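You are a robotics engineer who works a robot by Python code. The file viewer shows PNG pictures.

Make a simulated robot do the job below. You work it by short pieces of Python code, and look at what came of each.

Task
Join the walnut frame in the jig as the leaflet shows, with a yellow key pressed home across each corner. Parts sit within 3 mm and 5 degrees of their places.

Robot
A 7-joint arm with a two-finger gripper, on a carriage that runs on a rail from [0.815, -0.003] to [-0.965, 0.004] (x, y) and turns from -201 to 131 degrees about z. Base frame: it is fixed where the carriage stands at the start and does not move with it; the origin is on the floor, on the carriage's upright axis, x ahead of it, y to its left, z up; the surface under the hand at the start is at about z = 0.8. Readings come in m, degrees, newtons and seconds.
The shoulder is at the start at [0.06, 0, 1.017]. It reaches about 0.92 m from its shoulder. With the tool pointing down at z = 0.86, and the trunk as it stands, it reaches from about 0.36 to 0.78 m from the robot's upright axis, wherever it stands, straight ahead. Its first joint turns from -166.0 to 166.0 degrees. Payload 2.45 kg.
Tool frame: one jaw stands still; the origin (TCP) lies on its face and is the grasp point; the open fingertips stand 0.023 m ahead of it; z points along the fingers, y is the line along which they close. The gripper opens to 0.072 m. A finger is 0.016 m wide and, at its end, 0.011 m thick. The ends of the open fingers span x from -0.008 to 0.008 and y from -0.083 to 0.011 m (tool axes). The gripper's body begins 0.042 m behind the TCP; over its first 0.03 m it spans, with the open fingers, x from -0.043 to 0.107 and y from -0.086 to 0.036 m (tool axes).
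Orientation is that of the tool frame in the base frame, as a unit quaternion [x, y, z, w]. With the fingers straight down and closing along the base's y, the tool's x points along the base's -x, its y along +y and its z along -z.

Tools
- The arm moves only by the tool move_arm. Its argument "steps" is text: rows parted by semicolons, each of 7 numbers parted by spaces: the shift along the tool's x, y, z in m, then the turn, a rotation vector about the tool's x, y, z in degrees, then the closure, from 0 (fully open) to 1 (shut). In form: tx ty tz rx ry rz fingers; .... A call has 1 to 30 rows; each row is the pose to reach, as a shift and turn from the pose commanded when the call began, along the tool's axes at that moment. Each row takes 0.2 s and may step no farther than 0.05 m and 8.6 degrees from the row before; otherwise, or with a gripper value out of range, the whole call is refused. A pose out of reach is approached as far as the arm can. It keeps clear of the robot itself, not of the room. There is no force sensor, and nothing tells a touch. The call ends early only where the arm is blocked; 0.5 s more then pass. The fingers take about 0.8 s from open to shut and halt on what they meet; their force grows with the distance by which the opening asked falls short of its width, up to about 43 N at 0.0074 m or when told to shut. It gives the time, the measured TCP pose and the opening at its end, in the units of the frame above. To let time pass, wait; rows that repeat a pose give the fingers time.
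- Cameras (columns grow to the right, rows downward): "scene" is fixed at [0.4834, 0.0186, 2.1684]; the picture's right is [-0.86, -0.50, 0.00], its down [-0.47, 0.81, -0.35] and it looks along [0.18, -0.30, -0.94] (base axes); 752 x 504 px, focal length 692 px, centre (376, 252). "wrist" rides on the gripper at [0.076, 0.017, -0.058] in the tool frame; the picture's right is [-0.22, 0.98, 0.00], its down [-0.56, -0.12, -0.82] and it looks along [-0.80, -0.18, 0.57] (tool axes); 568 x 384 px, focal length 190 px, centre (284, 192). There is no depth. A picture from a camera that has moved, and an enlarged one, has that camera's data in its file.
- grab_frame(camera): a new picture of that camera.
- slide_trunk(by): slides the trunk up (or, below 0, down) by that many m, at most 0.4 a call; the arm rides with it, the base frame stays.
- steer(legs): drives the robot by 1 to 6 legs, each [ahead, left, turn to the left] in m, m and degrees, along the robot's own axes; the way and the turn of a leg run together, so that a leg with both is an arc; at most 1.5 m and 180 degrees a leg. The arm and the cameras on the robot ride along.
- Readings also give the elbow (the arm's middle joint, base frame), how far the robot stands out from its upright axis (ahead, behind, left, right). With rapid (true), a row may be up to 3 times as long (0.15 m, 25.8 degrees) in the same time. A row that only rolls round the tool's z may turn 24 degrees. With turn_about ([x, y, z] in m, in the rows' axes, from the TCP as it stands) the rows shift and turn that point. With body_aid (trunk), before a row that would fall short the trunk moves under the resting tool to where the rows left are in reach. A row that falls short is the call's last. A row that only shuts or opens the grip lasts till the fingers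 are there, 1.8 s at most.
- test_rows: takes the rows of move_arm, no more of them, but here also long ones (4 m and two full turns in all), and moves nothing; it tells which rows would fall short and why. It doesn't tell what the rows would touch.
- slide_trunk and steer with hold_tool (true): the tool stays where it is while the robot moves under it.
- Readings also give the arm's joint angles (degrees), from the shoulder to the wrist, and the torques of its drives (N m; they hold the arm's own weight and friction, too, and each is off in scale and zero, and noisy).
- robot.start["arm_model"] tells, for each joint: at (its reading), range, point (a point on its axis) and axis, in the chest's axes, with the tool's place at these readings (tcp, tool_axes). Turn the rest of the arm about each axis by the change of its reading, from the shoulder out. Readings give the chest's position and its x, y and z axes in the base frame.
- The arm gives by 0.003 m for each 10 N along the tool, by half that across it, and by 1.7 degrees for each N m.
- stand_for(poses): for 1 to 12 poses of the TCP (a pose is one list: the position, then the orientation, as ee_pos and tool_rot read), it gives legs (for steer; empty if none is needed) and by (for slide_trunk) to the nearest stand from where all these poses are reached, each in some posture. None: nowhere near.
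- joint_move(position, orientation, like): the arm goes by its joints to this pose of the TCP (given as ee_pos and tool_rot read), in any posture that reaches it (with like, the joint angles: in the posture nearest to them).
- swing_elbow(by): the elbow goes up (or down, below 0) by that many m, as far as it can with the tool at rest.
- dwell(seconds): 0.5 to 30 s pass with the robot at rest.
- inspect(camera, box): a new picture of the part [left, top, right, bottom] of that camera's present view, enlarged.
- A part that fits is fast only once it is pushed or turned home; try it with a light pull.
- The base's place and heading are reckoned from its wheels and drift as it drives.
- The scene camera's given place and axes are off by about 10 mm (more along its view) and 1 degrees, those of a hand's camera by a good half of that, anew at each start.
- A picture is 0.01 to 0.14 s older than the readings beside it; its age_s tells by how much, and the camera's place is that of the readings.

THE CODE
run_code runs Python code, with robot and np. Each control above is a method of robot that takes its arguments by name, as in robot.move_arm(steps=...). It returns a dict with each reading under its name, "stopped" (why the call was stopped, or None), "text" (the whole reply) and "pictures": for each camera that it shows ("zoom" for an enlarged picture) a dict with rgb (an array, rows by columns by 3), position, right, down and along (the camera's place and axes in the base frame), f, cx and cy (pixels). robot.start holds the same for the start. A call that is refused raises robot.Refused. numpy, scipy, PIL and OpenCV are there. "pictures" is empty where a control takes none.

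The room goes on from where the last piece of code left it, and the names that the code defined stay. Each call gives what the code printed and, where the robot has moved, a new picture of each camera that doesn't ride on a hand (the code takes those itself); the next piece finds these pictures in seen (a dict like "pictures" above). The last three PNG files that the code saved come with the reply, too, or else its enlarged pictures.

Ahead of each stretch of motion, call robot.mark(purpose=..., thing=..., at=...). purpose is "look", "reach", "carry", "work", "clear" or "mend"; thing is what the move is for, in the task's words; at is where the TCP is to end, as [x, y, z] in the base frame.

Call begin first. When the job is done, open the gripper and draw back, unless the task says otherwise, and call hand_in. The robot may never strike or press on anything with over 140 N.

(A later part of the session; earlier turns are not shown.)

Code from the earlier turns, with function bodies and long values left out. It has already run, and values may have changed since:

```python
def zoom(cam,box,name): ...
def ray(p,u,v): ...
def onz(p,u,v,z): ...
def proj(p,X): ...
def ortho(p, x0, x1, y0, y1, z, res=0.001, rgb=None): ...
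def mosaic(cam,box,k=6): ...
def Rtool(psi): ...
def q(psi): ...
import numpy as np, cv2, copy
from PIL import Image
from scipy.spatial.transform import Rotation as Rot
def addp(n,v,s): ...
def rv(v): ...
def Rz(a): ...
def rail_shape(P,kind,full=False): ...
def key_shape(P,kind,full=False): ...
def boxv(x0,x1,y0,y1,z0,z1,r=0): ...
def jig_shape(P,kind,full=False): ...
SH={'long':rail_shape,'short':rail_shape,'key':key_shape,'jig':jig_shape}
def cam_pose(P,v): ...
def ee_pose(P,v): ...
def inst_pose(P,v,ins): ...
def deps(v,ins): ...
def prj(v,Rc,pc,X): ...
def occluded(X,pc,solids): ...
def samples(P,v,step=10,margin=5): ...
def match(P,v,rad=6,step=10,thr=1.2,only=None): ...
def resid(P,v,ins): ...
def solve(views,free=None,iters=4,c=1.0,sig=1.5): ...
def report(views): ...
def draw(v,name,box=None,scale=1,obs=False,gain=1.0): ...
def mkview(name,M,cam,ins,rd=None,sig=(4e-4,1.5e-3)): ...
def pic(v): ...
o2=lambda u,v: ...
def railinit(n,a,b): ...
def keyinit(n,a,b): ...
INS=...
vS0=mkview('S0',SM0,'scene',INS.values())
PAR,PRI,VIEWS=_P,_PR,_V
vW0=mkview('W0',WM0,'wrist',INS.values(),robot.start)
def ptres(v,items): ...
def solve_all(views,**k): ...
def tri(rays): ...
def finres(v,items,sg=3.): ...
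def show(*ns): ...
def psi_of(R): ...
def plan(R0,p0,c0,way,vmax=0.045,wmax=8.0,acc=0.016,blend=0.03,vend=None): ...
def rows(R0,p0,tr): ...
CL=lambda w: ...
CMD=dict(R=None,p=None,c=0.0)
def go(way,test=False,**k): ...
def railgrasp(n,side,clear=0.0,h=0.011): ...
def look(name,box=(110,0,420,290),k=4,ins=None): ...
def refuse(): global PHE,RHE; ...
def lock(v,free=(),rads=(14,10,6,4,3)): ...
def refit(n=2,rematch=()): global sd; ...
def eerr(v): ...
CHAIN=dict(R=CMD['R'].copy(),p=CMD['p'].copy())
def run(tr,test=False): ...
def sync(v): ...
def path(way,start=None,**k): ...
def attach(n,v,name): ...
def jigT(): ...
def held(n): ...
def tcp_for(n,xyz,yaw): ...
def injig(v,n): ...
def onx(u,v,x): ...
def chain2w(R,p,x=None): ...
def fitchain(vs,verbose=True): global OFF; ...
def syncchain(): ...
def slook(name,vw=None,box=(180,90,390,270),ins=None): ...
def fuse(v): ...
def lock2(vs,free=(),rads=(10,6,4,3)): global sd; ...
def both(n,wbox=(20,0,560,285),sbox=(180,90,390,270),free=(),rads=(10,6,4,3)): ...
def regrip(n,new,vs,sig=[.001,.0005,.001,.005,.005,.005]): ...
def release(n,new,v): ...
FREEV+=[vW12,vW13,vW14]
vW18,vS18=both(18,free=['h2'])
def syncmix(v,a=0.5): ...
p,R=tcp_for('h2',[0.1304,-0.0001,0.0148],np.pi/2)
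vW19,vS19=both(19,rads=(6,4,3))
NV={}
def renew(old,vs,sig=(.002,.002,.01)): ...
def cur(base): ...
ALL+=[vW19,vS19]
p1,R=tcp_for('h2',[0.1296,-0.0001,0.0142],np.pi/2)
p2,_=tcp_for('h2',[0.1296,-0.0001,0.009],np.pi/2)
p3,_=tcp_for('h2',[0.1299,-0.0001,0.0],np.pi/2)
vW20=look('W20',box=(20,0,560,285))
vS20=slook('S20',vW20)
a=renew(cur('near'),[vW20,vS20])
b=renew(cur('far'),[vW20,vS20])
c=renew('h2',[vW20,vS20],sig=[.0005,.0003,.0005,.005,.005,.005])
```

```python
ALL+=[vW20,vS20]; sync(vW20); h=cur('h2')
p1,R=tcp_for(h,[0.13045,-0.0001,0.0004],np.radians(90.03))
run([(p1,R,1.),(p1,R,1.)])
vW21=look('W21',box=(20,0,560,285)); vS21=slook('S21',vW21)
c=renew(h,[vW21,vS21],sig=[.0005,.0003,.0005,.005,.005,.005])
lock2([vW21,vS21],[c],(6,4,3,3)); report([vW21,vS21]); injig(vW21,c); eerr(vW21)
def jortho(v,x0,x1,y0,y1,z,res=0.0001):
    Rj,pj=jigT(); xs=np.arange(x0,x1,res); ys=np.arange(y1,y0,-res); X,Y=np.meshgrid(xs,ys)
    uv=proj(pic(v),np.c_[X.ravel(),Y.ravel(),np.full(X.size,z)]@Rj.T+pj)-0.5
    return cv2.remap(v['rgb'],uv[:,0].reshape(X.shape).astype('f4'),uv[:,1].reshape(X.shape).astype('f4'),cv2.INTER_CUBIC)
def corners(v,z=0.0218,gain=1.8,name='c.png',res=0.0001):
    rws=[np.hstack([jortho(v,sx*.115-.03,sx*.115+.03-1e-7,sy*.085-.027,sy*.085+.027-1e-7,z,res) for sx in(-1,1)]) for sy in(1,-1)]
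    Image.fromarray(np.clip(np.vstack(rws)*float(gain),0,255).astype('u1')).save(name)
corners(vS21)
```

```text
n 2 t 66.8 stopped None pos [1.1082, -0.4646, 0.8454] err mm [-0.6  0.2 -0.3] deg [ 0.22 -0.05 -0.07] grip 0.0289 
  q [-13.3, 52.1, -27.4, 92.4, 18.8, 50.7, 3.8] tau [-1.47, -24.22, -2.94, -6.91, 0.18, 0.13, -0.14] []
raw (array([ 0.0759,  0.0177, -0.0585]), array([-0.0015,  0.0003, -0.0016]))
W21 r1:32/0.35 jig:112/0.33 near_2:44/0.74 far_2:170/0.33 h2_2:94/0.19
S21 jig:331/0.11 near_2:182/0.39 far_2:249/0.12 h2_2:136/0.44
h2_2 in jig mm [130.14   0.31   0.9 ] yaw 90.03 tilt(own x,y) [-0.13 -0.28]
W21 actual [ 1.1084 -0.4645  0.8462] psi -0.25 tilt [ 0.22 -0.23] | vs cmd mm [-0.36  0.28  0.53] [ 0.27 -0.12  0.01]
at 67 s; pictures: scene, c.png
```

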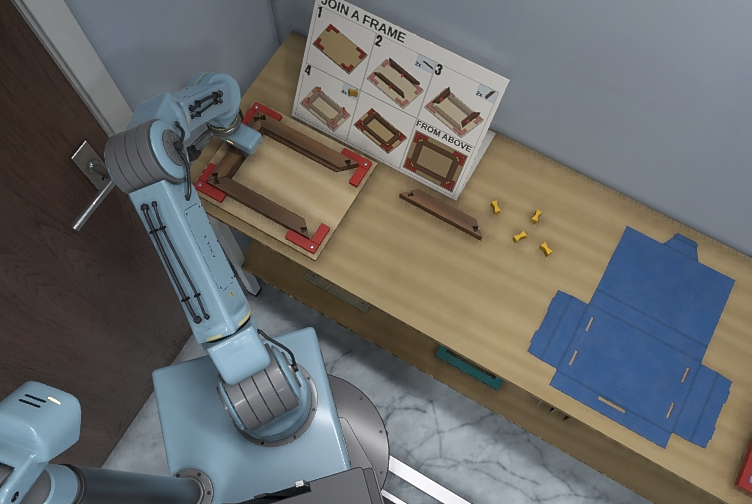

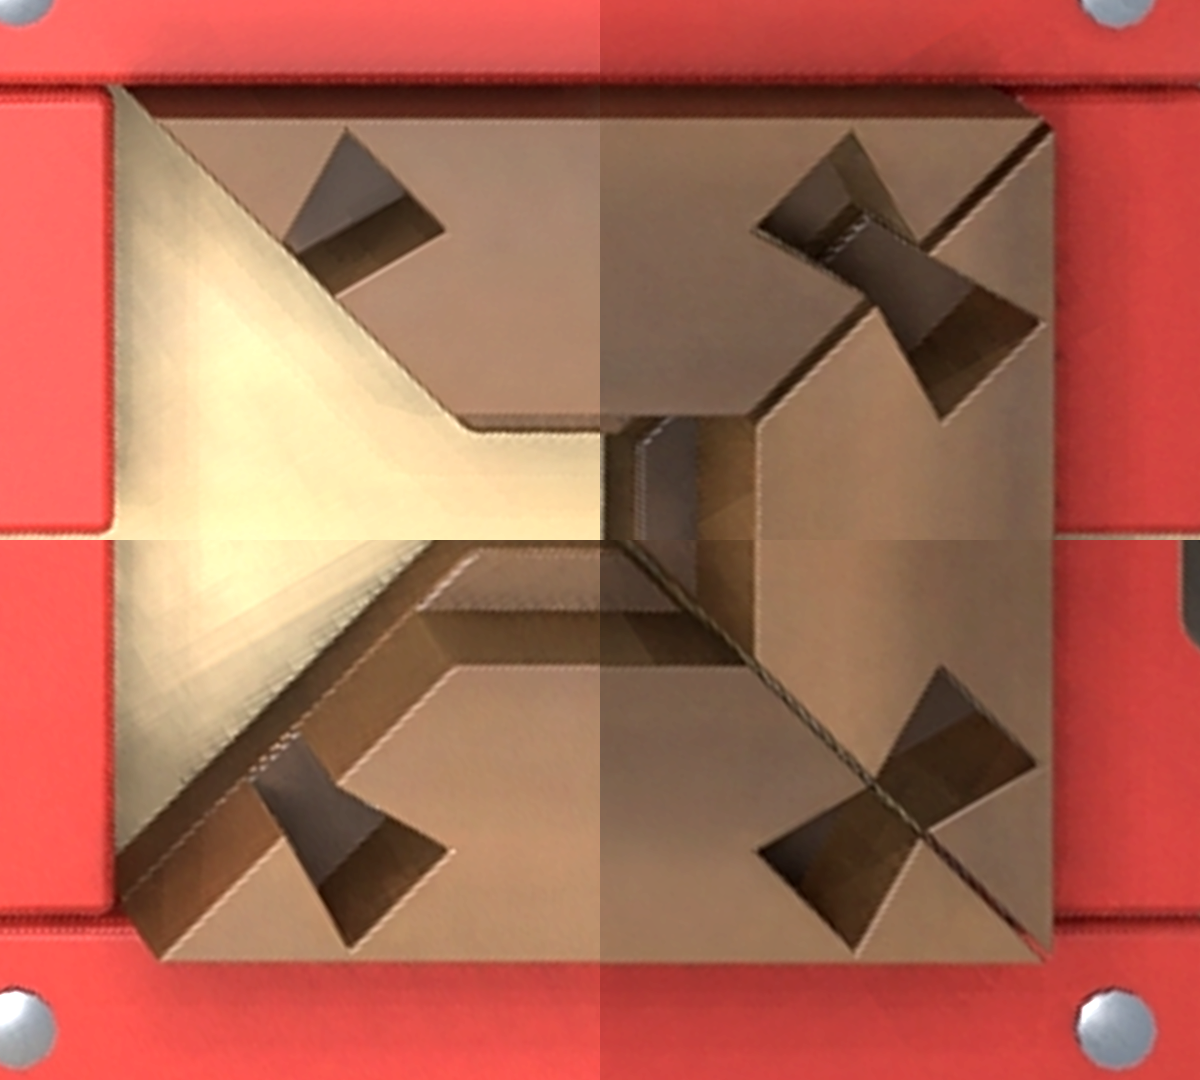

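```python
pS,pW=pic(vS0),pic(vW0)
LB=tri([(pS['position'],ray(pS,1180+567,1100+103)),(pW['position'],ray(pW,596,748))]); LT=tri([(pS['position'],ray(pS,(509.5-165)*6,80*6)),(pW['position'],ray(pW,150,1318))]); print(LB,LT)
ALL+=[vW21,vS21]; release(cur('h2'),'right',vW21); FREEV+=[vW19]; fitchain(FREEV,False)
op=0.044; p0,R0=CMD['p'].copy(),CMD['R'].copy()
robot.mark(purpose='clear',thing='first short side of the walnut frame',at=[float(x) for x in p0+[0.003,0,0.03]])
run([(p0,R0,CL(op)),(p0+[0.002,0,0.003],R0,CL(op)),(p0+[0.003,0,0.014],R0,CL(op)),(p0+[0.003,0,0.030],R0,CL(op))])
syncchain()
p,R=railgrasp('r1','inner',0.001,h=0.0118); p2,_=railgrasp('r1','inner',0.004,h=0.0118); print(p,psi_of(R))
way=[(CMD['p']+[-0.03,-0.002,0.012],Rtool(-4),CL(op)),(p2+[0,0,0.05],R,CL(op)),(p2+[0,0,0.007],R,CL(op)),(p,R,CL(op))]
tr=path(way,blend=[0.02,0.03,0.005],vend=0.005); tr=[(a,b,CL(op)) for a,b,c in tr]
def leafclear(tr):
    B=np.array([[x,y,z] for x in(-.043,.107) for y in(-.086,.036) for z in(-.042,-.08)]+[[x,y,.023] for x in(-.008,.008) for y in(.013,-.058)])
    m=[]
    for p_,R_,c_ in tr:
        X=B@R_.T+p_; yl=LB[1]+(X[:,2]-LB[2])*(LT[1]-LB[1])/(LT[2]-LB[2]); d=X[:,1]-yl; d[(X[:,0]<LB[0]-.05)]=1; m.append(d.min())
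    return np.array(m).round(3)
print(leafclear(tr)); run(tr,test=True)
robot.mark(purpose='reach',thing='second short side of the walnut frame',at=[float(x) for x in p])
assert leafclear(tr).min()>0.008
run(tr)
vW22=look('W22',box=(20,0,560,285)); lock(vW22); report([vW22]); eerr(vW22)
vS22=slook('S22'); a=renew(cur('near'),[vS22]); b=renew(cur('far'),[vS22])
for rad in(4,3): match(PAR,vS22,rad); sd=solve([vS22],free=[a,b,'right'])
report([vS22]); show(a,b,'right')
draw(vW22,'d1.png',box=[0,0,2160,1140],gain=1.3,scale=.6); corners(vS22)
```

```text
[ 0.629  -0.6036  0.8027] [ 0.6293 -0.7481  1.0677]
n 4 t 68.3 stopped None pos [1.1136, -0.4655, 0.8751] err mm [ 1.8 -0.7 -0.6] deg [-0.35 -0.3  -0.07] grip 0.0439 
  q [-14.3, 49.5, -28.6, 91.7, 16.2, 53.9, 4.5] tau [-0.77, -24.14, -3.7, -6.29, -0.17, 0.14, -0.13] []
[ 0.6399 -0.5799  0.8348] -90.46202782669891
[0.158 0.157 0.146 0.132 0.12  0.109 0.098 0.089 0.081 0.073 0.064 0.056 0.05  0.043 0.033 0.024 0.018 0.016 0.016]
19 every row is in reach
n 19 t 72.4 stopped None pos [0.6406, -0.578, 0.835] err mm [0.7 1.9 0.2] deg [0.12 0.34 0.23] grip 0.0439 
  q [26.4, 58.2, -46.3, 97.4, 38.3, 57.6, 23.7] tau [-0.18, -23.38, -5.85, -4.74, -0.02, 0.11, -0.22] []
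raw (array([ 0.0759,  0.0188, -0.0564]), array([-0.0019,  0.0001, -0.0006]))
W22 r1:99/1.39 k1:46/1.73 k2:35/0.43 k3:9/0.79 k4:4/0.17
W22 actual [ 0.6422 -0.5789  0.8339] psi -89.80 tilt [0.07 0.18] | vs cmd mm [ 2.24  0.92 -0.93] [0.07 0.18 0.66]
S22 jig:230/0.15 near_3:90/0.12 far_3:63/0.19 right:223/0.35
near_3 [    0.02   100.14 -3141.05] +- [0.21 0.14 1.92]
far_3 [   0.27 -100.23   -0.49] +- [0.16 0.11 1.09]
right [ 129.9    -0.15 1570.67] +- [0.05 0.14 1.04]
at 72 s; pictures: scene, d1.png, c.png
```

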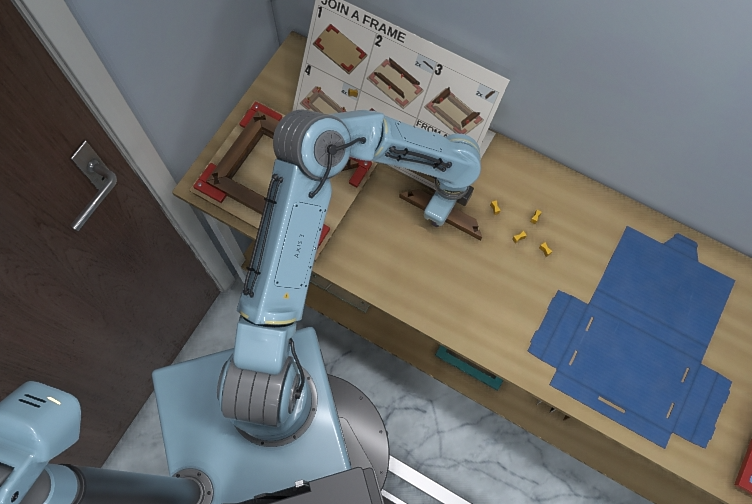

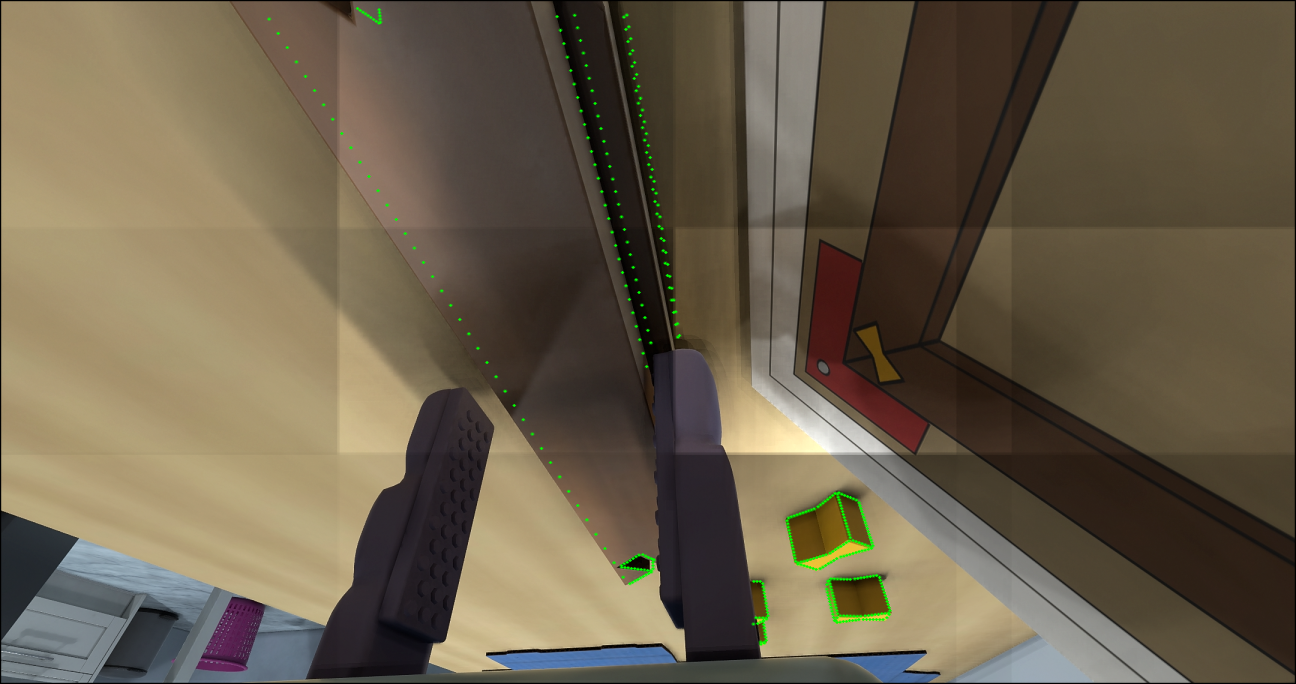

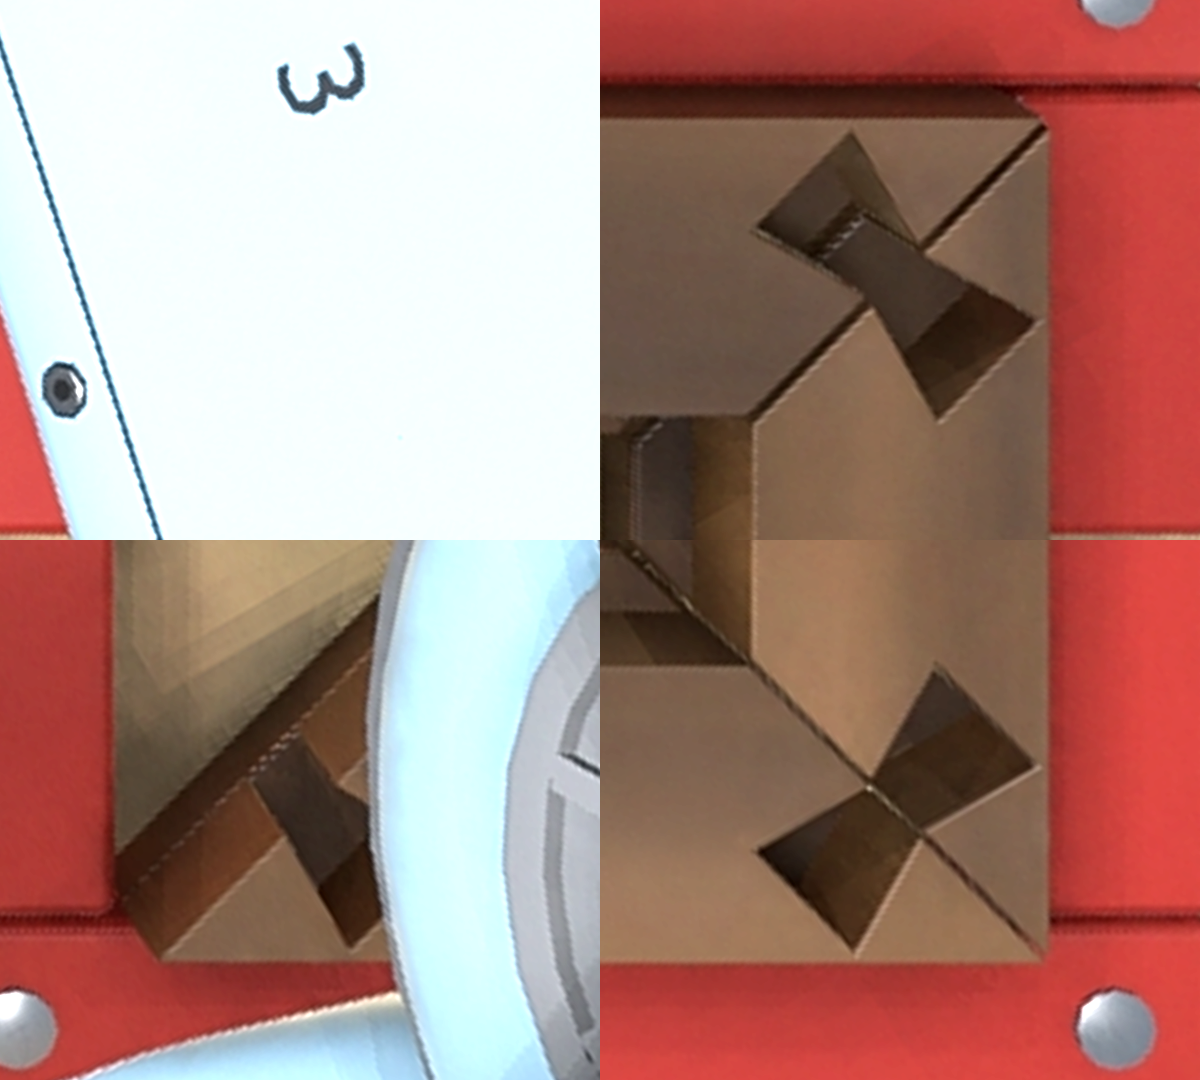

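```python
vS22b=slook('S22b',box=(380,160,570,270)); a=renew('r1',[vS22b,vW22],sig=(.005,.005,.05))
for rad in(8,5,3): match(PAR,vS22b,rad); sd=solve([vS22b],free=[a])
report([vS22b]); show('r1',a)
PAR['ee_W22'][:]=0; lock(vW22,rads=(30,22,14,10,6,4,3)); report([vW22]); eerr(vW22); print(PAR['ee_W22']*1000)
draw(vW22,'d1.png',box=[300,0,1600,1140],gain=1.5,scale=.9); draw(vS22b,'d2.png',gain=1.3)
```

```text
S22b r1_1:126/0.15 k1:21/0.19 k2:19/0.20 k3:21/0.23 k4:21/0.13
r1 [ 640.16 -549.2  3133.53] +- 
r1_1 [ 640.05 -549.16 3134.01] +- [0.15 0.06 0.95]
W22 r1_1:173/0.25 k1:48/0.85 k2:35/0.22 k3:9/0.17 k4:4/0.14
W22 actual [ 0.6415 -0.5805  0.8333] psi -90.23 tilt [-0.02  0.22] | vs cmd mm [ 1.59 -0.64 -1.53] [-0.02  0.22  0.23]
[ 0.2232 -1.4256 -0.7674 -1.411  -2.187  -0.3678]
at 72 s; pictures: d1.png, d2.png
```

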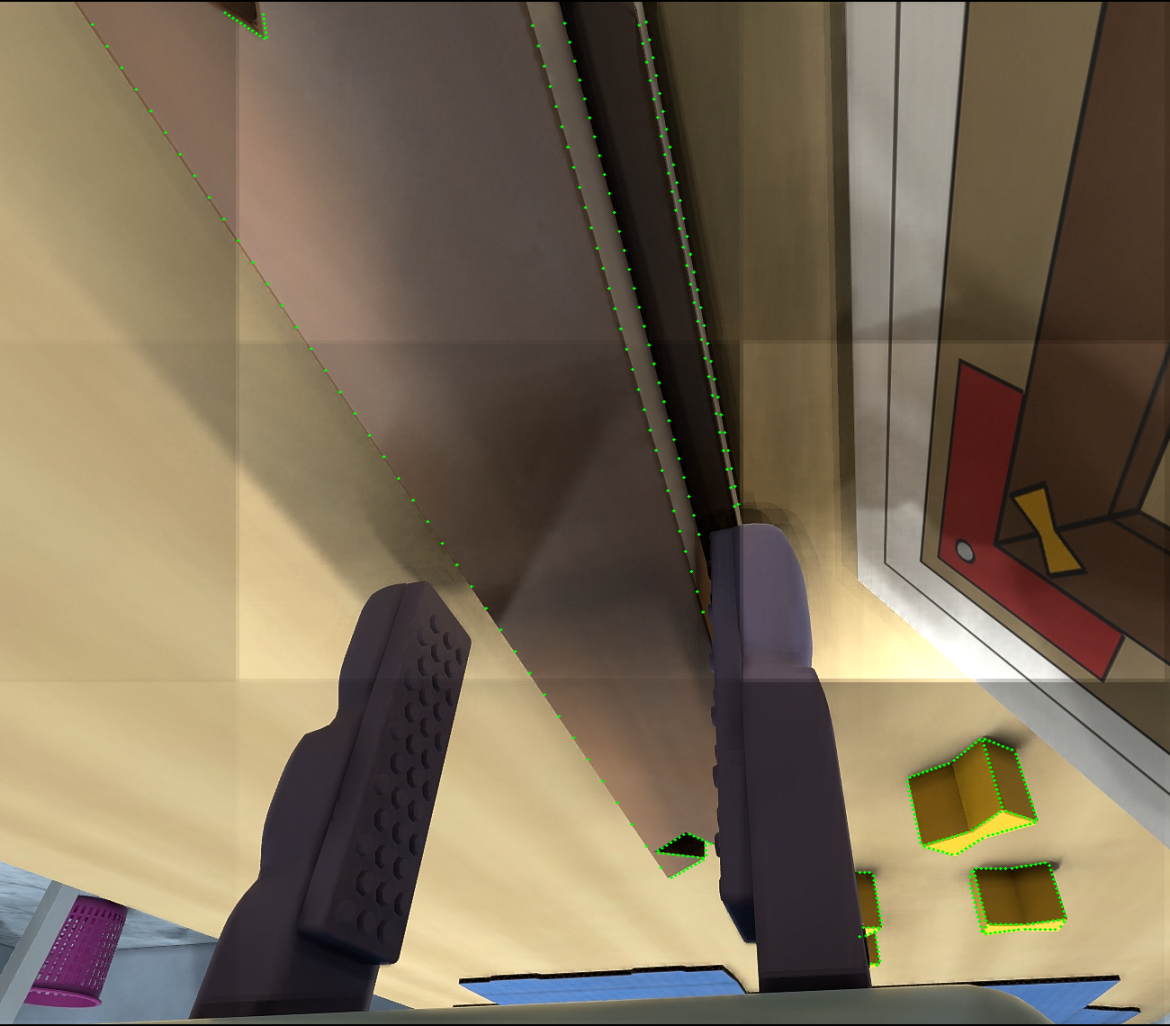

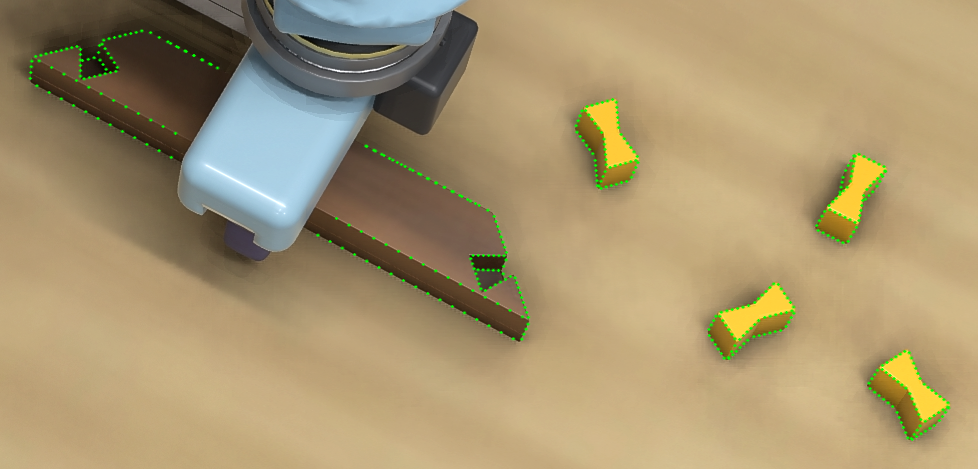

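```python
ALL+=[vW22,vS22,vS22b]; refuse(); refit(2,[vW22]); FREEV.append(vW22); fitchain(FREEV,False); show('he','key'); eerr(vW22)
p0,R0=CMD['p']+[0,0.0008,0.0005],CMD['R'].copy()
run([(p0,R0,CL(op)),(p0,R0,1.0)])
n1=cur('r1'); attach(n1,vW22,'h1'); PAR['h1'][1]=-0.0296; PRI['h1']=(PAR['h1'].copy(),np.array([.001,.001,.001,.01,.006,.01])); vW22['ins']=[i for i in vW22['ins'] if i[1]!='h1']+[('short',n1,'table')]
vW23=look('W23',box=(110,0,420,285)); vS23=slook('S23',vW23,box=(380,160,570,270)); lock2([vW23,vS23],['h1'],(14,10,6,4,3)); report([vW23,vS23]); eerr(vW23); show('h1')
def leafclear(tr,n=None):
    B=[[x,y,z] for x in(-.043,.107) for y in(-.086,.036) for z in(-.042,-.08)]+[[x,y,.023] for x in(-.008,.008) for y in(.013,-.058)]
    if n: Rh,ph=held(n); B+=list(SH[INS[n][0]](PAR,INS[n][0])@Rh.T+ph)
    B=np.array(B); m=[]
    for p_,R_,c_ in tr:
        X=B@R_.T+p_; yl=LB[1]+(X[:,2]-LB[2])*(LT[1]-LB[1])/(LT[2]-LB[2]); d=X[:,1]-yl; d[(X[:,0]<LB[0]-.03)]=1; m.append(d.min())
    return np.array(m).round(3)
syncchain()
pf,R=tcp_for('h1',[-0.130,0,0],-np.pi/2); p,_=tcp_for('h1',[-0.1352,0,0.0178],-np.pi/2); print(p,psi_of(R))
zc=PAR['zt'][0]+0.048+0.033
way=[(np.array([*CMD['p'][:2],zc]),CMD['R'],1.),(np.array([0.73,-0.50,zc]),Rtool(-62),1.),(np.array([*p[:2],zc]),R,1.),(p,R,1.)]
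tr=path(way,blend=[0.018,0.05,0.008],vmax=0.034,wmax=7.8,acc=0.007,vend=0.004); print(leafclear(tr,'h1')); run(tr,test=True)
draw(vW23,'d1.png',box=[0,0,1240,1140],gain=1.5,scale=.6)
```

```text
he [ 0.05 -5.5   4.75  0.29  5.14  2.51] +- [0.19 0.15 0.23 0.39 0.4  0.69]
key [24.45 12.37  5.67 19.19] +- [0.1  0.13 0.2  0.11]
W22 actual [ 0.6415 -0.5802  0.8333] psi -90.22 tilt [0.   0.24] | vs cmd mm [ 1.59 -0.37 -1.51] [0.   0.24 0.24]
n 2 t 73.3 stopped None pos [0.6399, -0.5783, 0.8342] err mm [-0.   0.8 -1.1] deg [0.12 0.34 0.23] grip 0.0288 
  q [26.4, 58.0, -46.4, 97.6, 38.3, 57.5, 23.6] tau [-0.49, -22.63, -5.9, -5.52, -0.11, 0.07, -0.18] []
raw (array([ 0.076 ,  0.0171, -0.0594]), array([-0.0005,  0.0027, -0.0027]))
W23 k1:48/0.47 k2:35/0.40 k3:9/0.07 k4:5/0.05 h1:159/0.13
S23 k1:21/0.22 k2:19/0.26 k3:21/0.20 k4:21/0.11 h1:108/0.19
W23 actual [ 0.6407 -0.579   0.8344] psi -90.17 tilt [0.1  0.22] | vs cmd mm [ 0.78  0.04 -0.92] [0.1  0.22 0.29]
h1 [ -0.52 -29.56  34.28   0.98  -0.02   0.37] +- [0.28 0.03 0.07 1.54 1.03 0.55]
[ 0.8728 -0.4628  0.8642] 0.0679411420736605
[0.019 0.025 0.035 0.053 0.062 0.075 0.084 0.089 0.088 0.084 0.077 0.072 0.068 0.066 0.065 0.065 0.064 0.06  0.056 0.055]
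20 every row is in reach
at 73 s; pictures: scene, d1.png
```

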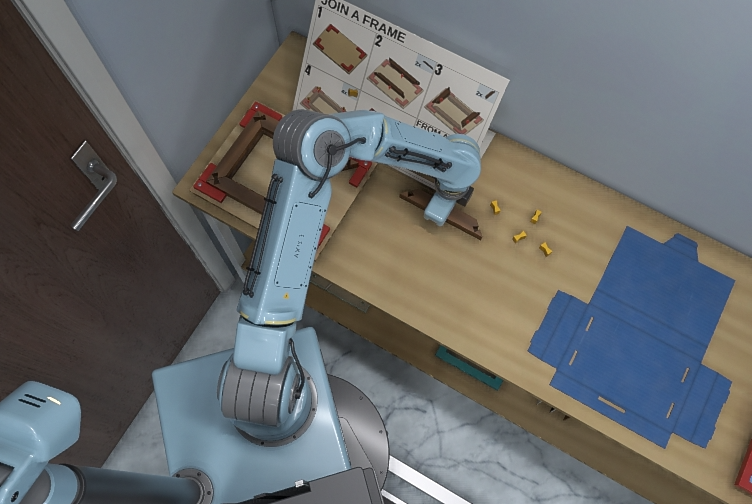

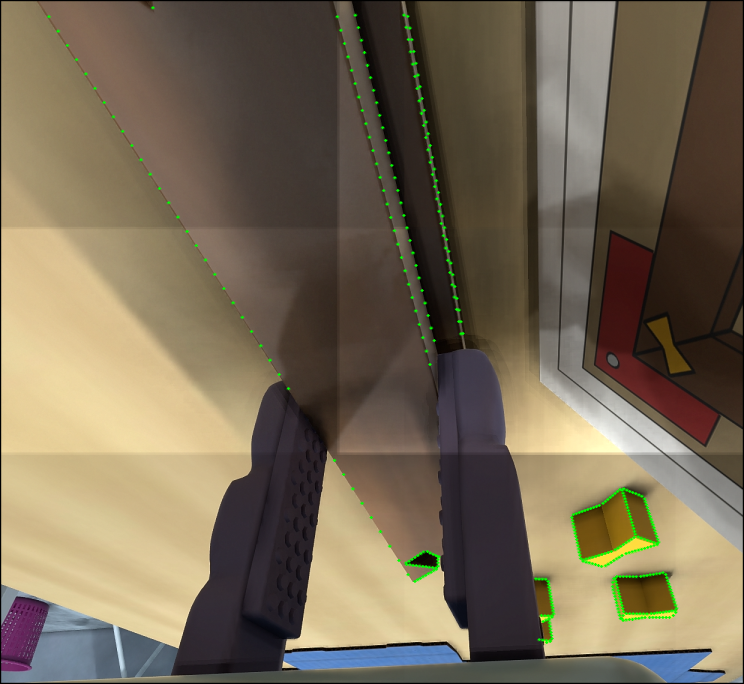

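```python
ALL+=[vW23,vS23]
robot.mark(purpose='carry',thing='second short side of the walnut frame',at=[float(x) for x in pf])
run(tr)
vW24,vS24=both(24,free=['h1'],rads=(20,14,10,6,4,3)); injig(vW24,'h1'); show('h1')
draw(vW24,'d1.png',box=[0,0,2160,1140],gain=1.3,scale=.6); draw(vS24,'d2.png',box=[0,0,1260,1080],scale=.9,gain=1.3)
```

```text
n 20 t 77.6 stopped None pos [0.8735, -0.4637, 0.8638] err mm [ 0.7 -0.9 -0.4] deg [ 0.08 -0.11 -0.23] grip 0.0288 
  q [8.2, 38.5, -24.9, 119.0, 23.9, 33.8, -20.0] tau [-1.1, -20.01, -2.65, -5.07, -0.13, -0.16, -0.2] []
raw (array([ 0.0756,  0.0187, -0.0594]), array([0.0007, 0.0024, 0.0018]))
W24 jig:65/0.12 k1:24/0.35 k2:23/0.38 k3:29/0.61 k4:21/0.54 far_3:188/0.24 h1:158/0.16
S24 jig:157/0.13 near_3:76/0.23 far_3:11/0.27 h1:132/0.24
W24 actual [ 0.8745 -0.4633  0.8643] psi -0.17 tilt [-0.07 -0.05] | vs cmd mm [ 1.71 -0.43  0.16] [ 0.18  0.   -0.24]
h1 in jig mm [-133.42    0.25   18.32] yaw -90.21 tilt(own x,y) [-0.16  0.34]
h1 [ -0.08 -29.49  33.92   3.63   2.81  -0.17] +- [0.2  0.04 0.08 1.53 1.12 0.63]
at 78 s; pictures: scene, d1.png, d2.png
```

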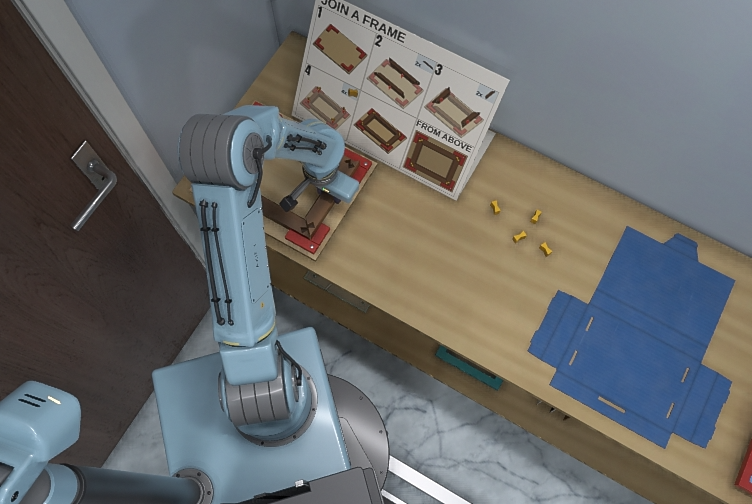

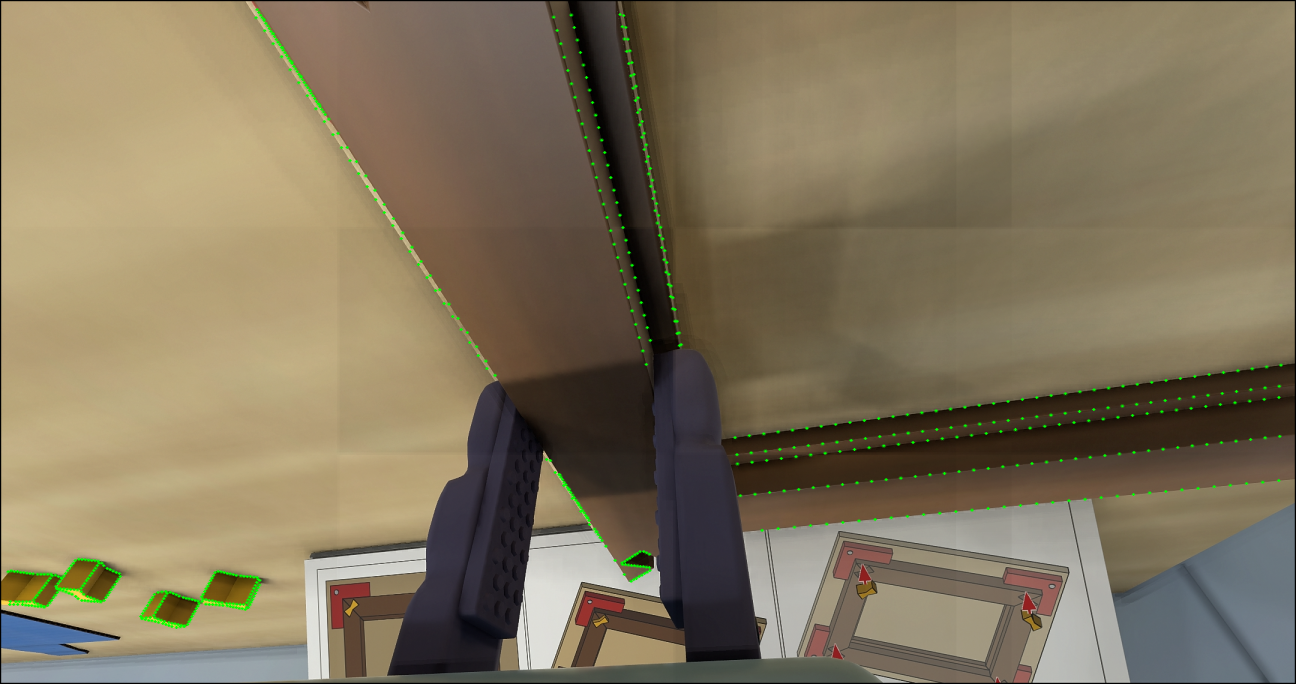

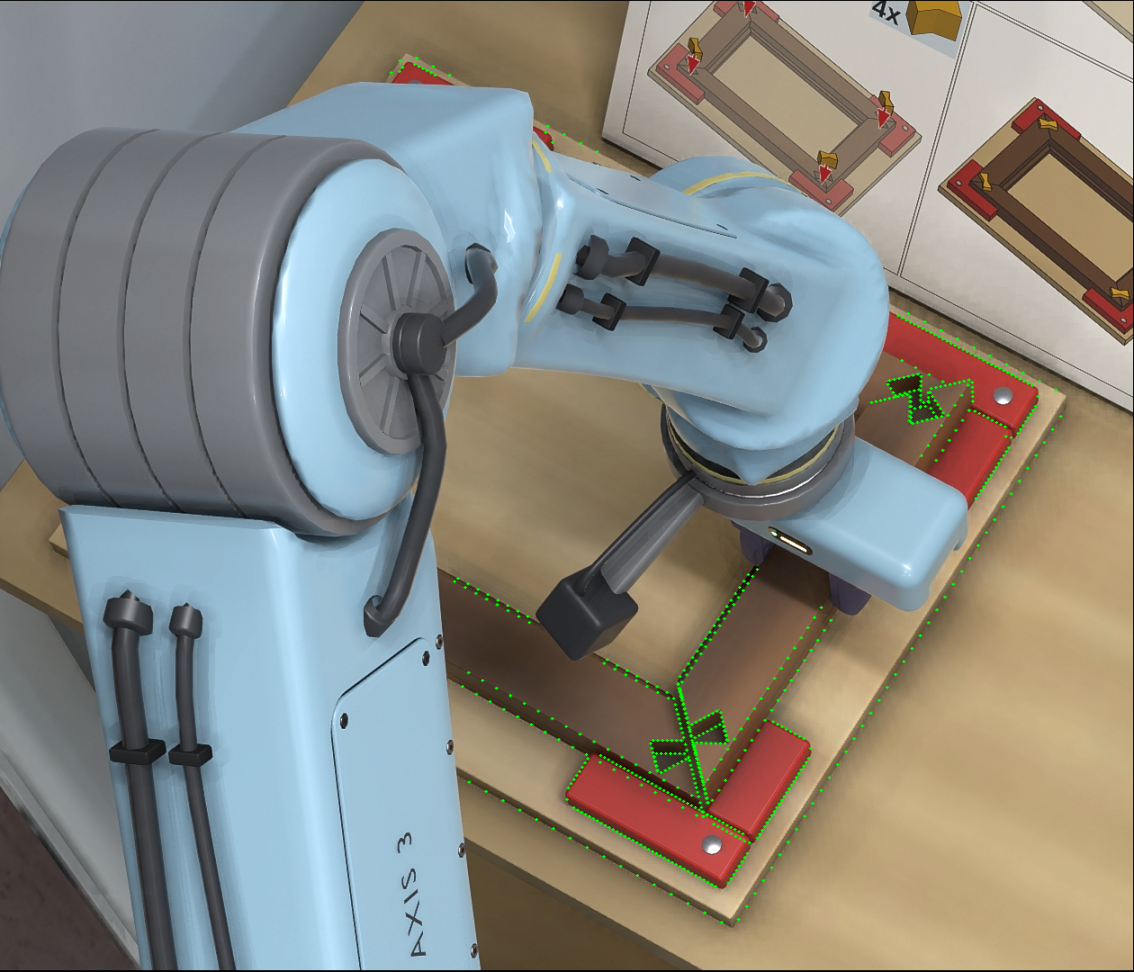

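```python
ALL+=[vW24,vS24]; refit(2,[vW24,vS24]); injig(vW24,'h1'); FREEV+=[vW23,vW24]; fitchain(FREEV,False); syncmix(vW24,0.4)
p,R=tcp_for('h1',[-0.1298,0.0,0.0148],-np.pi/2)
run(path([(p,R,1.)],vmax=0.002,acc=0.0015,vend=0.0008))
vW25=look('W25',box=(20,0,560,285)); vS25=slook('S25',vW25)
a=renew(cur('near'),[vW25,vS25],sig=(.0005,.0005,.002)); b=renew(cur('far'),[vW25,vS25],sig=(.0005,.0005,.002))
lock2([vW25,vS25],[],(14,10,6,4)); lock2([vW25,vS25],[a,b],(4,3,3)); report([vW25,vS25]); show(a,b); injig(vW25,'h1'); eerr(vW25)
draw(vS25,'d2.png',box=[600,320,1220,1030],scale=1.3,gain=1.3)
```

```text
h1 in jig mm [-133.41    0.21   18.27] yaw -90.23 tilt(own x,y) [-0.11  0.29]
n 5 t 78.6 stopped None pos [0.8774, -0.4631, 0.8613] err mm [-0.7 -0.1  0.3] deg [-0.13 -0.32  0.27] grip 0.0288 
  q [8.4, 38.7, -24.0, 119.2, 24.9, 32.5, -20.3] tau [-0.94, -19.0, -2.82, -4.88, -0.13, 0.02, -0.08] []
raw (array([ 0.0762,  0.0177, -0.0574]), array([ 0.0012,  0.0008, -0.0011]))
W25 jig:73/0.20 k1:25/0.45 k2:23/0.28 k3:31/0.52 k4:15/0.54 far_4:183/0.18 h1:158/0.22
S25 jig:178/0.15 near_4:72/0.13 far_4:12/0.15 h1:133/0.20
near_4 [   -0.07   100.17 -3141.38] +- [0.23 0.12 1.43]
far_4 [   0.27 -100.25   -1.54] +- [0.27 0.16 1.04]
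h1 in jig mm [-129.84    0.44   14.74] yaw -89.74 tilt(own x,y) [ 0.19 -0.12]
W25 actual [ 0.8779 -0.4624  0.861 ] psi 0.32 tilt [-0.47 -0.35] | vs cmd mm [-0.15  0.65  0.03] [-0.12 -0.19  0.26]
at 79 s; pictures: scene, d2.png
```

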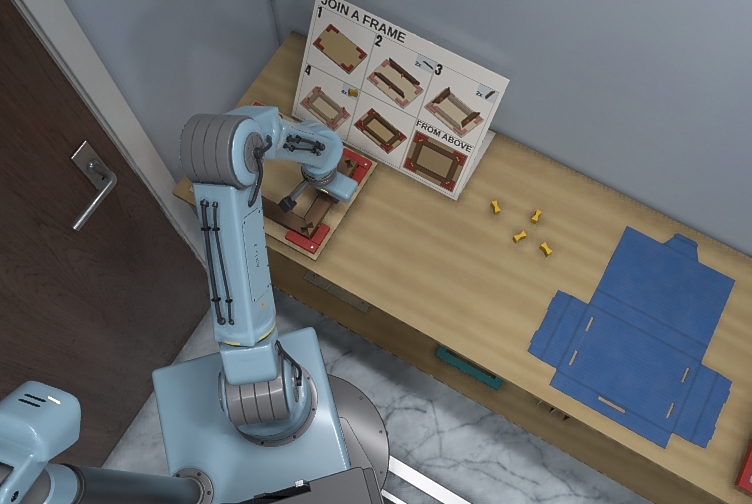

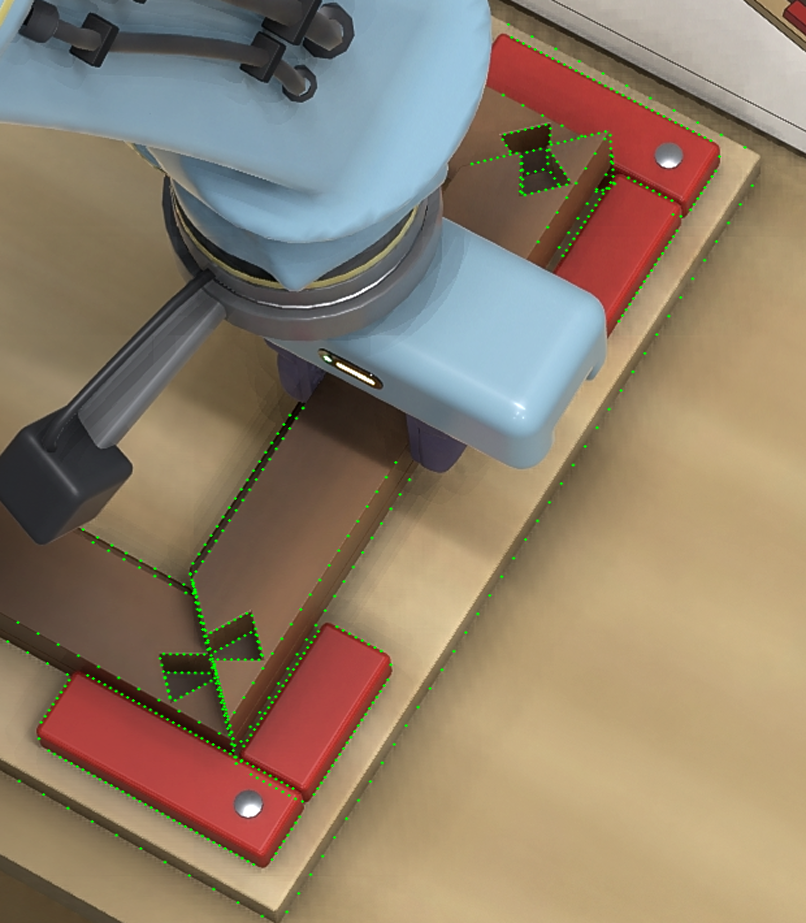

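```python
ALL+=[vW25,vS25]; syncmix(vW25,0.9)
p1,R=tcp_for('h1',[-0.1296,0.0,0.0142],-np.pi/2); p2,_=tcp_for('h1',[-0.1296,0.0,0.009],-np.pi/2); p3,_=tcp_for('h1',[-0.1302,0.0,-0.0002],-np.pi/2)
run([(p1,R,1.)]+path([(p2,R,1.),(p3,R,1.)],start=(p1,R,1.),blend=0.001,vmax=0.003,acc=0.002,vend=0.0015))
vW26=look('W26',box=(20,0,560,285)); vS26=slook('S26',vW26)
a=renew(cur('near'),[vW26,vS26],sig=(.0005,.0005,.002)); b=renew(cur('far'),[vW26,vS26],sig=(.0005,.0005,.002)); c=renew('h1',[vW26,vS26],sig=[.0005,.0003,.0005,.005,.005,.005])
lock2([vW26,vS26],[],(14,10,6,4)); lock2([vW26,vS26],[a,b,c],(4,3,3)); report([vW26,vS26]); show(a,b); injig(vW26,c); eerr(vW26)
corners(vS26)
```

```text
n 8 t 80.3 stopped None pos [0.8768, -0.4623, 0.8454] err mm [-0.9  0.7 -0.6] deg [ 0.11  0.24 -0.06] grip 0.0288 
  q [9.3, 40.5, -22.8, 119.0, 26.4, 30.7, -20.4] tau [0.65, -18.94, -2.75, -4.1, -0.24, -0.04, -0.11] []
raw (array([ 0.0744,  0.0182, -0.0588]), array([-0.0003, -0.0012, -0.0013]))
W26 jig:95/0.12 k1:26/0.42 k2:23/0.34 k3:32/0.63 k4:12/0.44 h1_1:159/0.10 far_5:187/0.22
S26 jig:185/0.16 h1_1:119/0.24 near_5:68/0.10 far_5:21/0.26
near_5 [    0.08   100.18 -3141.51] +- [0.19 0.12 1.45]
far_5 [   0.28 -100.18   -1.08] +- [0.2  0.15 1.08]
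h1_1 in jig mm [-130.24   -0.42    0.2 ] yaw -90.02 tilt(own x,y) [-0.19  0.09]
W26 actual [ 0.8777 -0.4634  0.8463] psi 0.01 tilt [-0.33 -0.04] | vs cmd mm [-0.   -0.33  0.29] [ 0.02  0.13 -0.05]
at 80 s; pictures: scene, c.png
```

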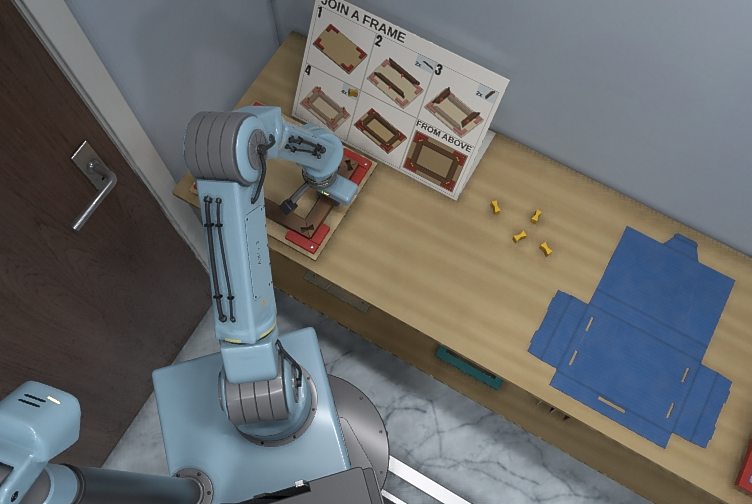

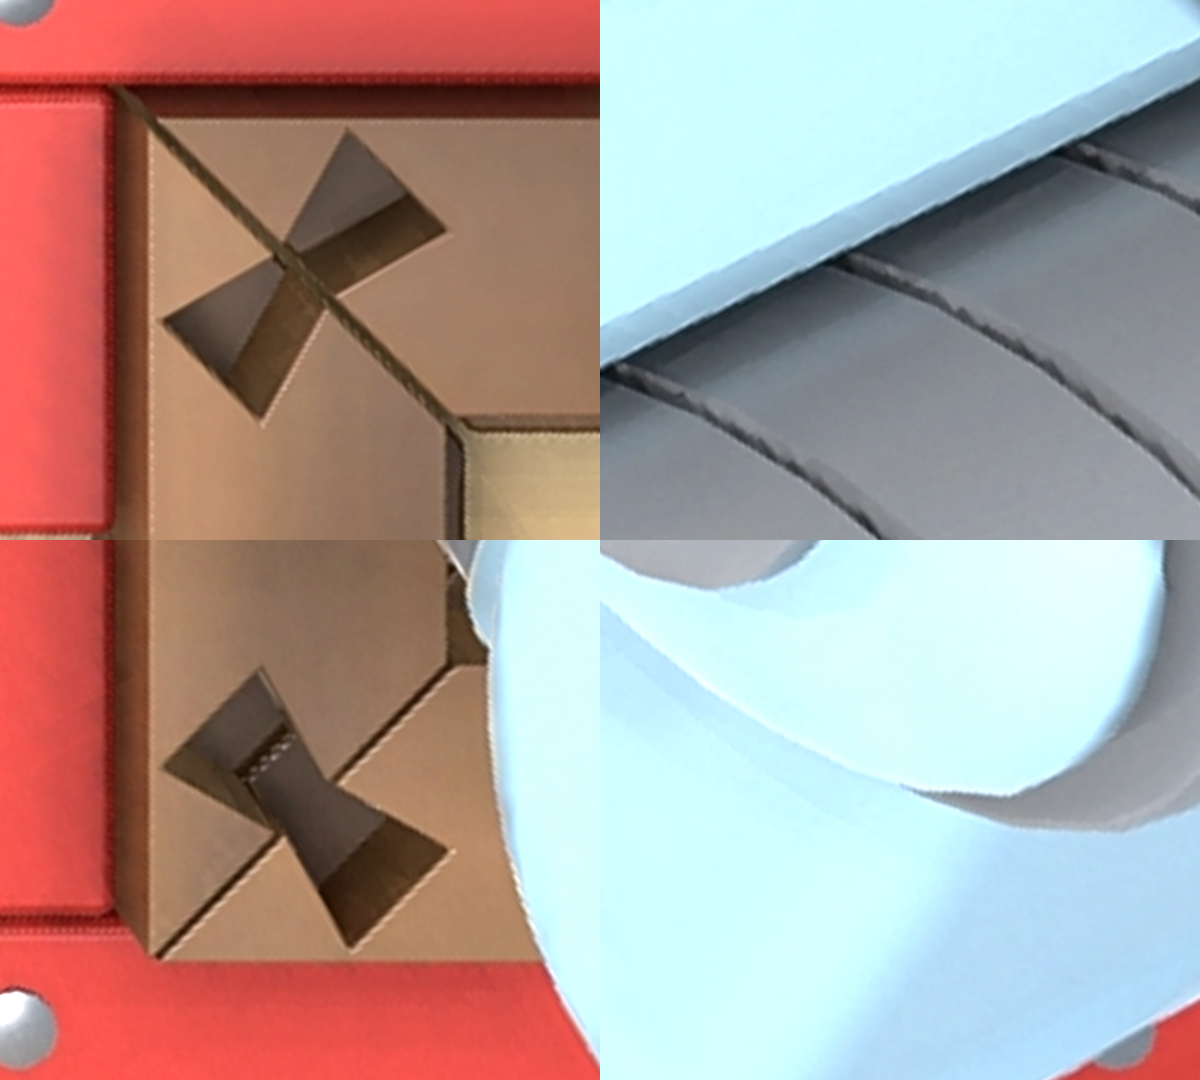

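```python
ALL+=[vW26,vS26]; release(cur('h1'),'left',vW26); FREEV+=[vW25]; fitchain(FREEV,False)
op=0.040; p0,R0=CMD['p'].copy(),CMD['R'].copy()
robot.mark(purpose='clear',thing='second short side of the walnut frame',at=[float(x) for x in p0+[0.003,0,0.03]])
run([(p0,R0,CL(op)),(p0+[0.002,0,0.003],R0,CL(op)),(p0+[0.003,0,0.014],R0,CL(op)),(p0+[0.003,0,0.030],R0,CL(op))])
syncchain()
def keygrasp(n,psi_near,clear,h=0.0105):
    x,y,a=PAR[n]; a=np.degrees(a); a+=180*np.round((psi_near-a)/180); d=np.array([np.cos(np.radians(a)),np.sin(np.radians(a))])
    return np.array([*(np.array([x,y])+d*(PAR['key'][0]/2+clear)),PAR['zt'][0]+h+0.023]),Rtool(a)
def reachkey(n,psi,thing,first=None):
    p,R=keygrasp(n,psi,0.0018); p2,_=keygrasp(n,psi,0.0045); print(p,psi_of(R))
    d=p2-CMD['p']; d[2]=0; d/=np.linalg.norm(d)
    way=[(CMD['p']+d*0.03+[0,0,0.012],CMD['R'],CL(op)),(p2+[0,0,0.05],R,CL(op)),(p2+[0,0,0.008],R,CL(op)),(p,R,CL(op))]
    tr=path(way,blend=[0.02,0.03,0.005],vend=0.005); tr=[(a,b,CL(op)) for a,b,c in tr]
    lc=leafclear(tr); print(lc); assert lc.min()>0.008
    robot.mark(purpose='reach',thing=thing,at=[float(x) for x in p]); run(tr)
reachkey('k1',-45,'first yellow key')
vW27=look('W27',box=(20,0,560,285)); lock(vW27,rads=(30,20,14,10,6,4,3)); report([vW27]); eerr(vW27)
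vS27=slook('S27'); ns=[renew(cur(k),[vS27]) for k in('near','far','right')]+['left']
for rad in(4,3): match(PAR,vS27,rad); sd=solve([vS27],free=ns)
report([vS27]); show(*ns)
draw(vW27,'d1.png',box=[0,0,2160,1140],gain=1.3,scale=.6)
```

```text
n 4 t 81.8 stopped None pos [0.8794, -0.4627, 0.8729] err mm [-1.3  0.3 -3.1] deg [ 0.11  0.24 -0.06] grip 0.04 
  q [6.8, 37.6, -25.7, 118.4, 22.5, 35.1, -18.8] tau [0.18, -19.2, -2.33, -5.7, -0.13, -0.02, -0.21] []
[ 0.5578 -0.637   0.8336] -43.56538038929883
[ 0.157  0.149  0.128  0.103  0.079  0.055  0.034  0.015 -0.001  0.099  0.08   0.069  0.063  0.06   0.059]
Traceback (most recent call last):
  File "code50", line 17, in <module>
    reachkey('k1',-45,'first yellow key')
    ~~~~~~~~^^^^^^^^^^^^^^^^^^^^^^^^^^^^^
  File "code50", line 15, in reachkey
    lc=leafclear(tr); print(lc); assert lc.min()>0.008
                                        ^^^^^^^^^^^^^^
AssertionError
at 82 s; pictures: scene
```

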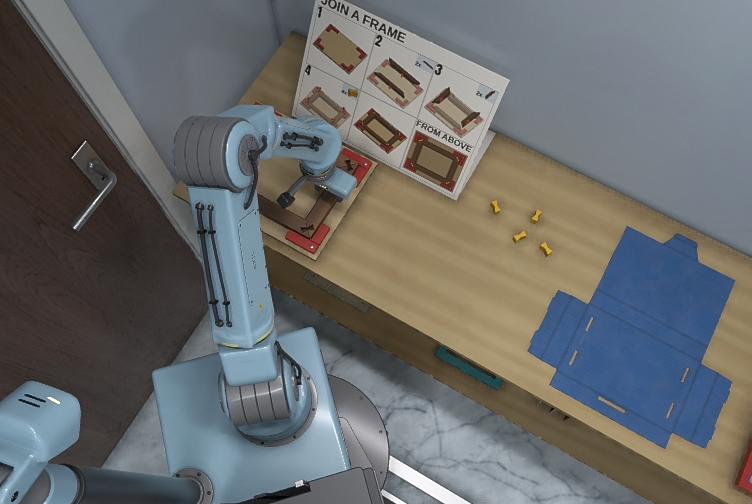

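```python
def reachkey(n,psi,thing,via=(0.58,-0.555),psiv=None):
    p,R=keygrasp(n,psi,0.0018); p2,_=keygrasp(n,psi,0.0045); print(p,psi_of(R))
    zv=p2[2]+0.055; pv=np.array([*via,zv]); d=pv-CMD['p']; d[2]=0; L=np.linalg.norm(d); d/=L
    a0=psi_of(CMD['R']); a1=psi_of(R); f=L/(L+np.linalg.norm(pv[:2]-p2[:2]))
    way=[(CMD['p']+d*0.03+[0,0,0.012],Rtool(a0+(a1-a0)*f*0.03/L),CL(op)),(pv,Rtool(a0+(a1-a0)*f),CL(op)),(p2+[0,0,0.045],R,CL(op)),(p2+[0,0,0.008],R,CL(op)),(p,R,CL(op))]
    tr=path(way,blend=[0.02,0.06,0.025,0.005],vend=0.005); tr=[(a,b,CL(op)) for a,b,c in tr]
    lc=leafclear(tr); print(lc); assert lc.min()>0.012
    robot.mark(purpose='reach',thing=thing,at=[float(x) for x in p]); run(tr)
reachkey('k1',-45,'first yellow key')
vW27=look('W27',box=(20,0,560,285)); lock(vW27,rads=(30,20,14,10,6,4,3)); report([vW27]); eerr(vW27)
vS27=slook('S27'); ns=[renew(cur(k),[vS27]) for k in('near','far','right')]+['left']
for rad in(4,3): match(PAR,vS27,rad); sd=solve([vS27],free=ns)
report([vS27]); show(*ns)
draw(vW27,'d1.png',box=[0,0,2160,1140],gain=1.3,scale=.6)
```

```text
[ 0.5578 -0.637   0.8336] -43.56538038929883
[0.159 0.154 0.142 0.127 0.113 0.099 0.085 0.071 0.068 0.138 0.107 0.08  0.069 0.062 0.06  0.059]
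n 16 t 85.3 stopped None pos [0.5569, -0.6376, 0.8359] err mm [-0.9 -0.6  2.3] deg [ 0.05 -0.11 -0.02] grip 0.04 
  q [43.3, 61.2, -35.5, 77.8, 22.4, 62.7, -15.8] tau [-0.43, -26.06, -4.83, -6.23, -0.16, -0.1, -0.16] []
raw (array([ 0.0769,  0.0171, -0.0572]), array([0.002 , 0.0009, 0.0008]))
W27 k1:71/0.57 k2:42/0.46 k3:44/0.95 k4:29/0.47
W27 actual [ 0.5578 -0.6373  0.8347] psi -43.58 tilt [ 0.12 -0.04] | vs cmd mm [-0.   -0.26  1.1 ] [ 0.12 -0.04 -0.01]
S27 jig:203/0.13 right_1:226/0.26 near_6:168/0.13 far_6:202/0.13 left:31/0.04
near_6 [    0.05   100.16 -3141.67] +- [0.17 0.05 0.74]
far_6 [   0.08 -100.26   -0.79] +- [0.22 0.04 0.79]
right_1 [ 129.92   -0.24 1570.63] +- [0.05 0.13 0.99]
left [ -130.22    -0.7  -1571.26] +- [0.24 0.39 5.73]
at 85 s; pictures: scene, d1.png
```

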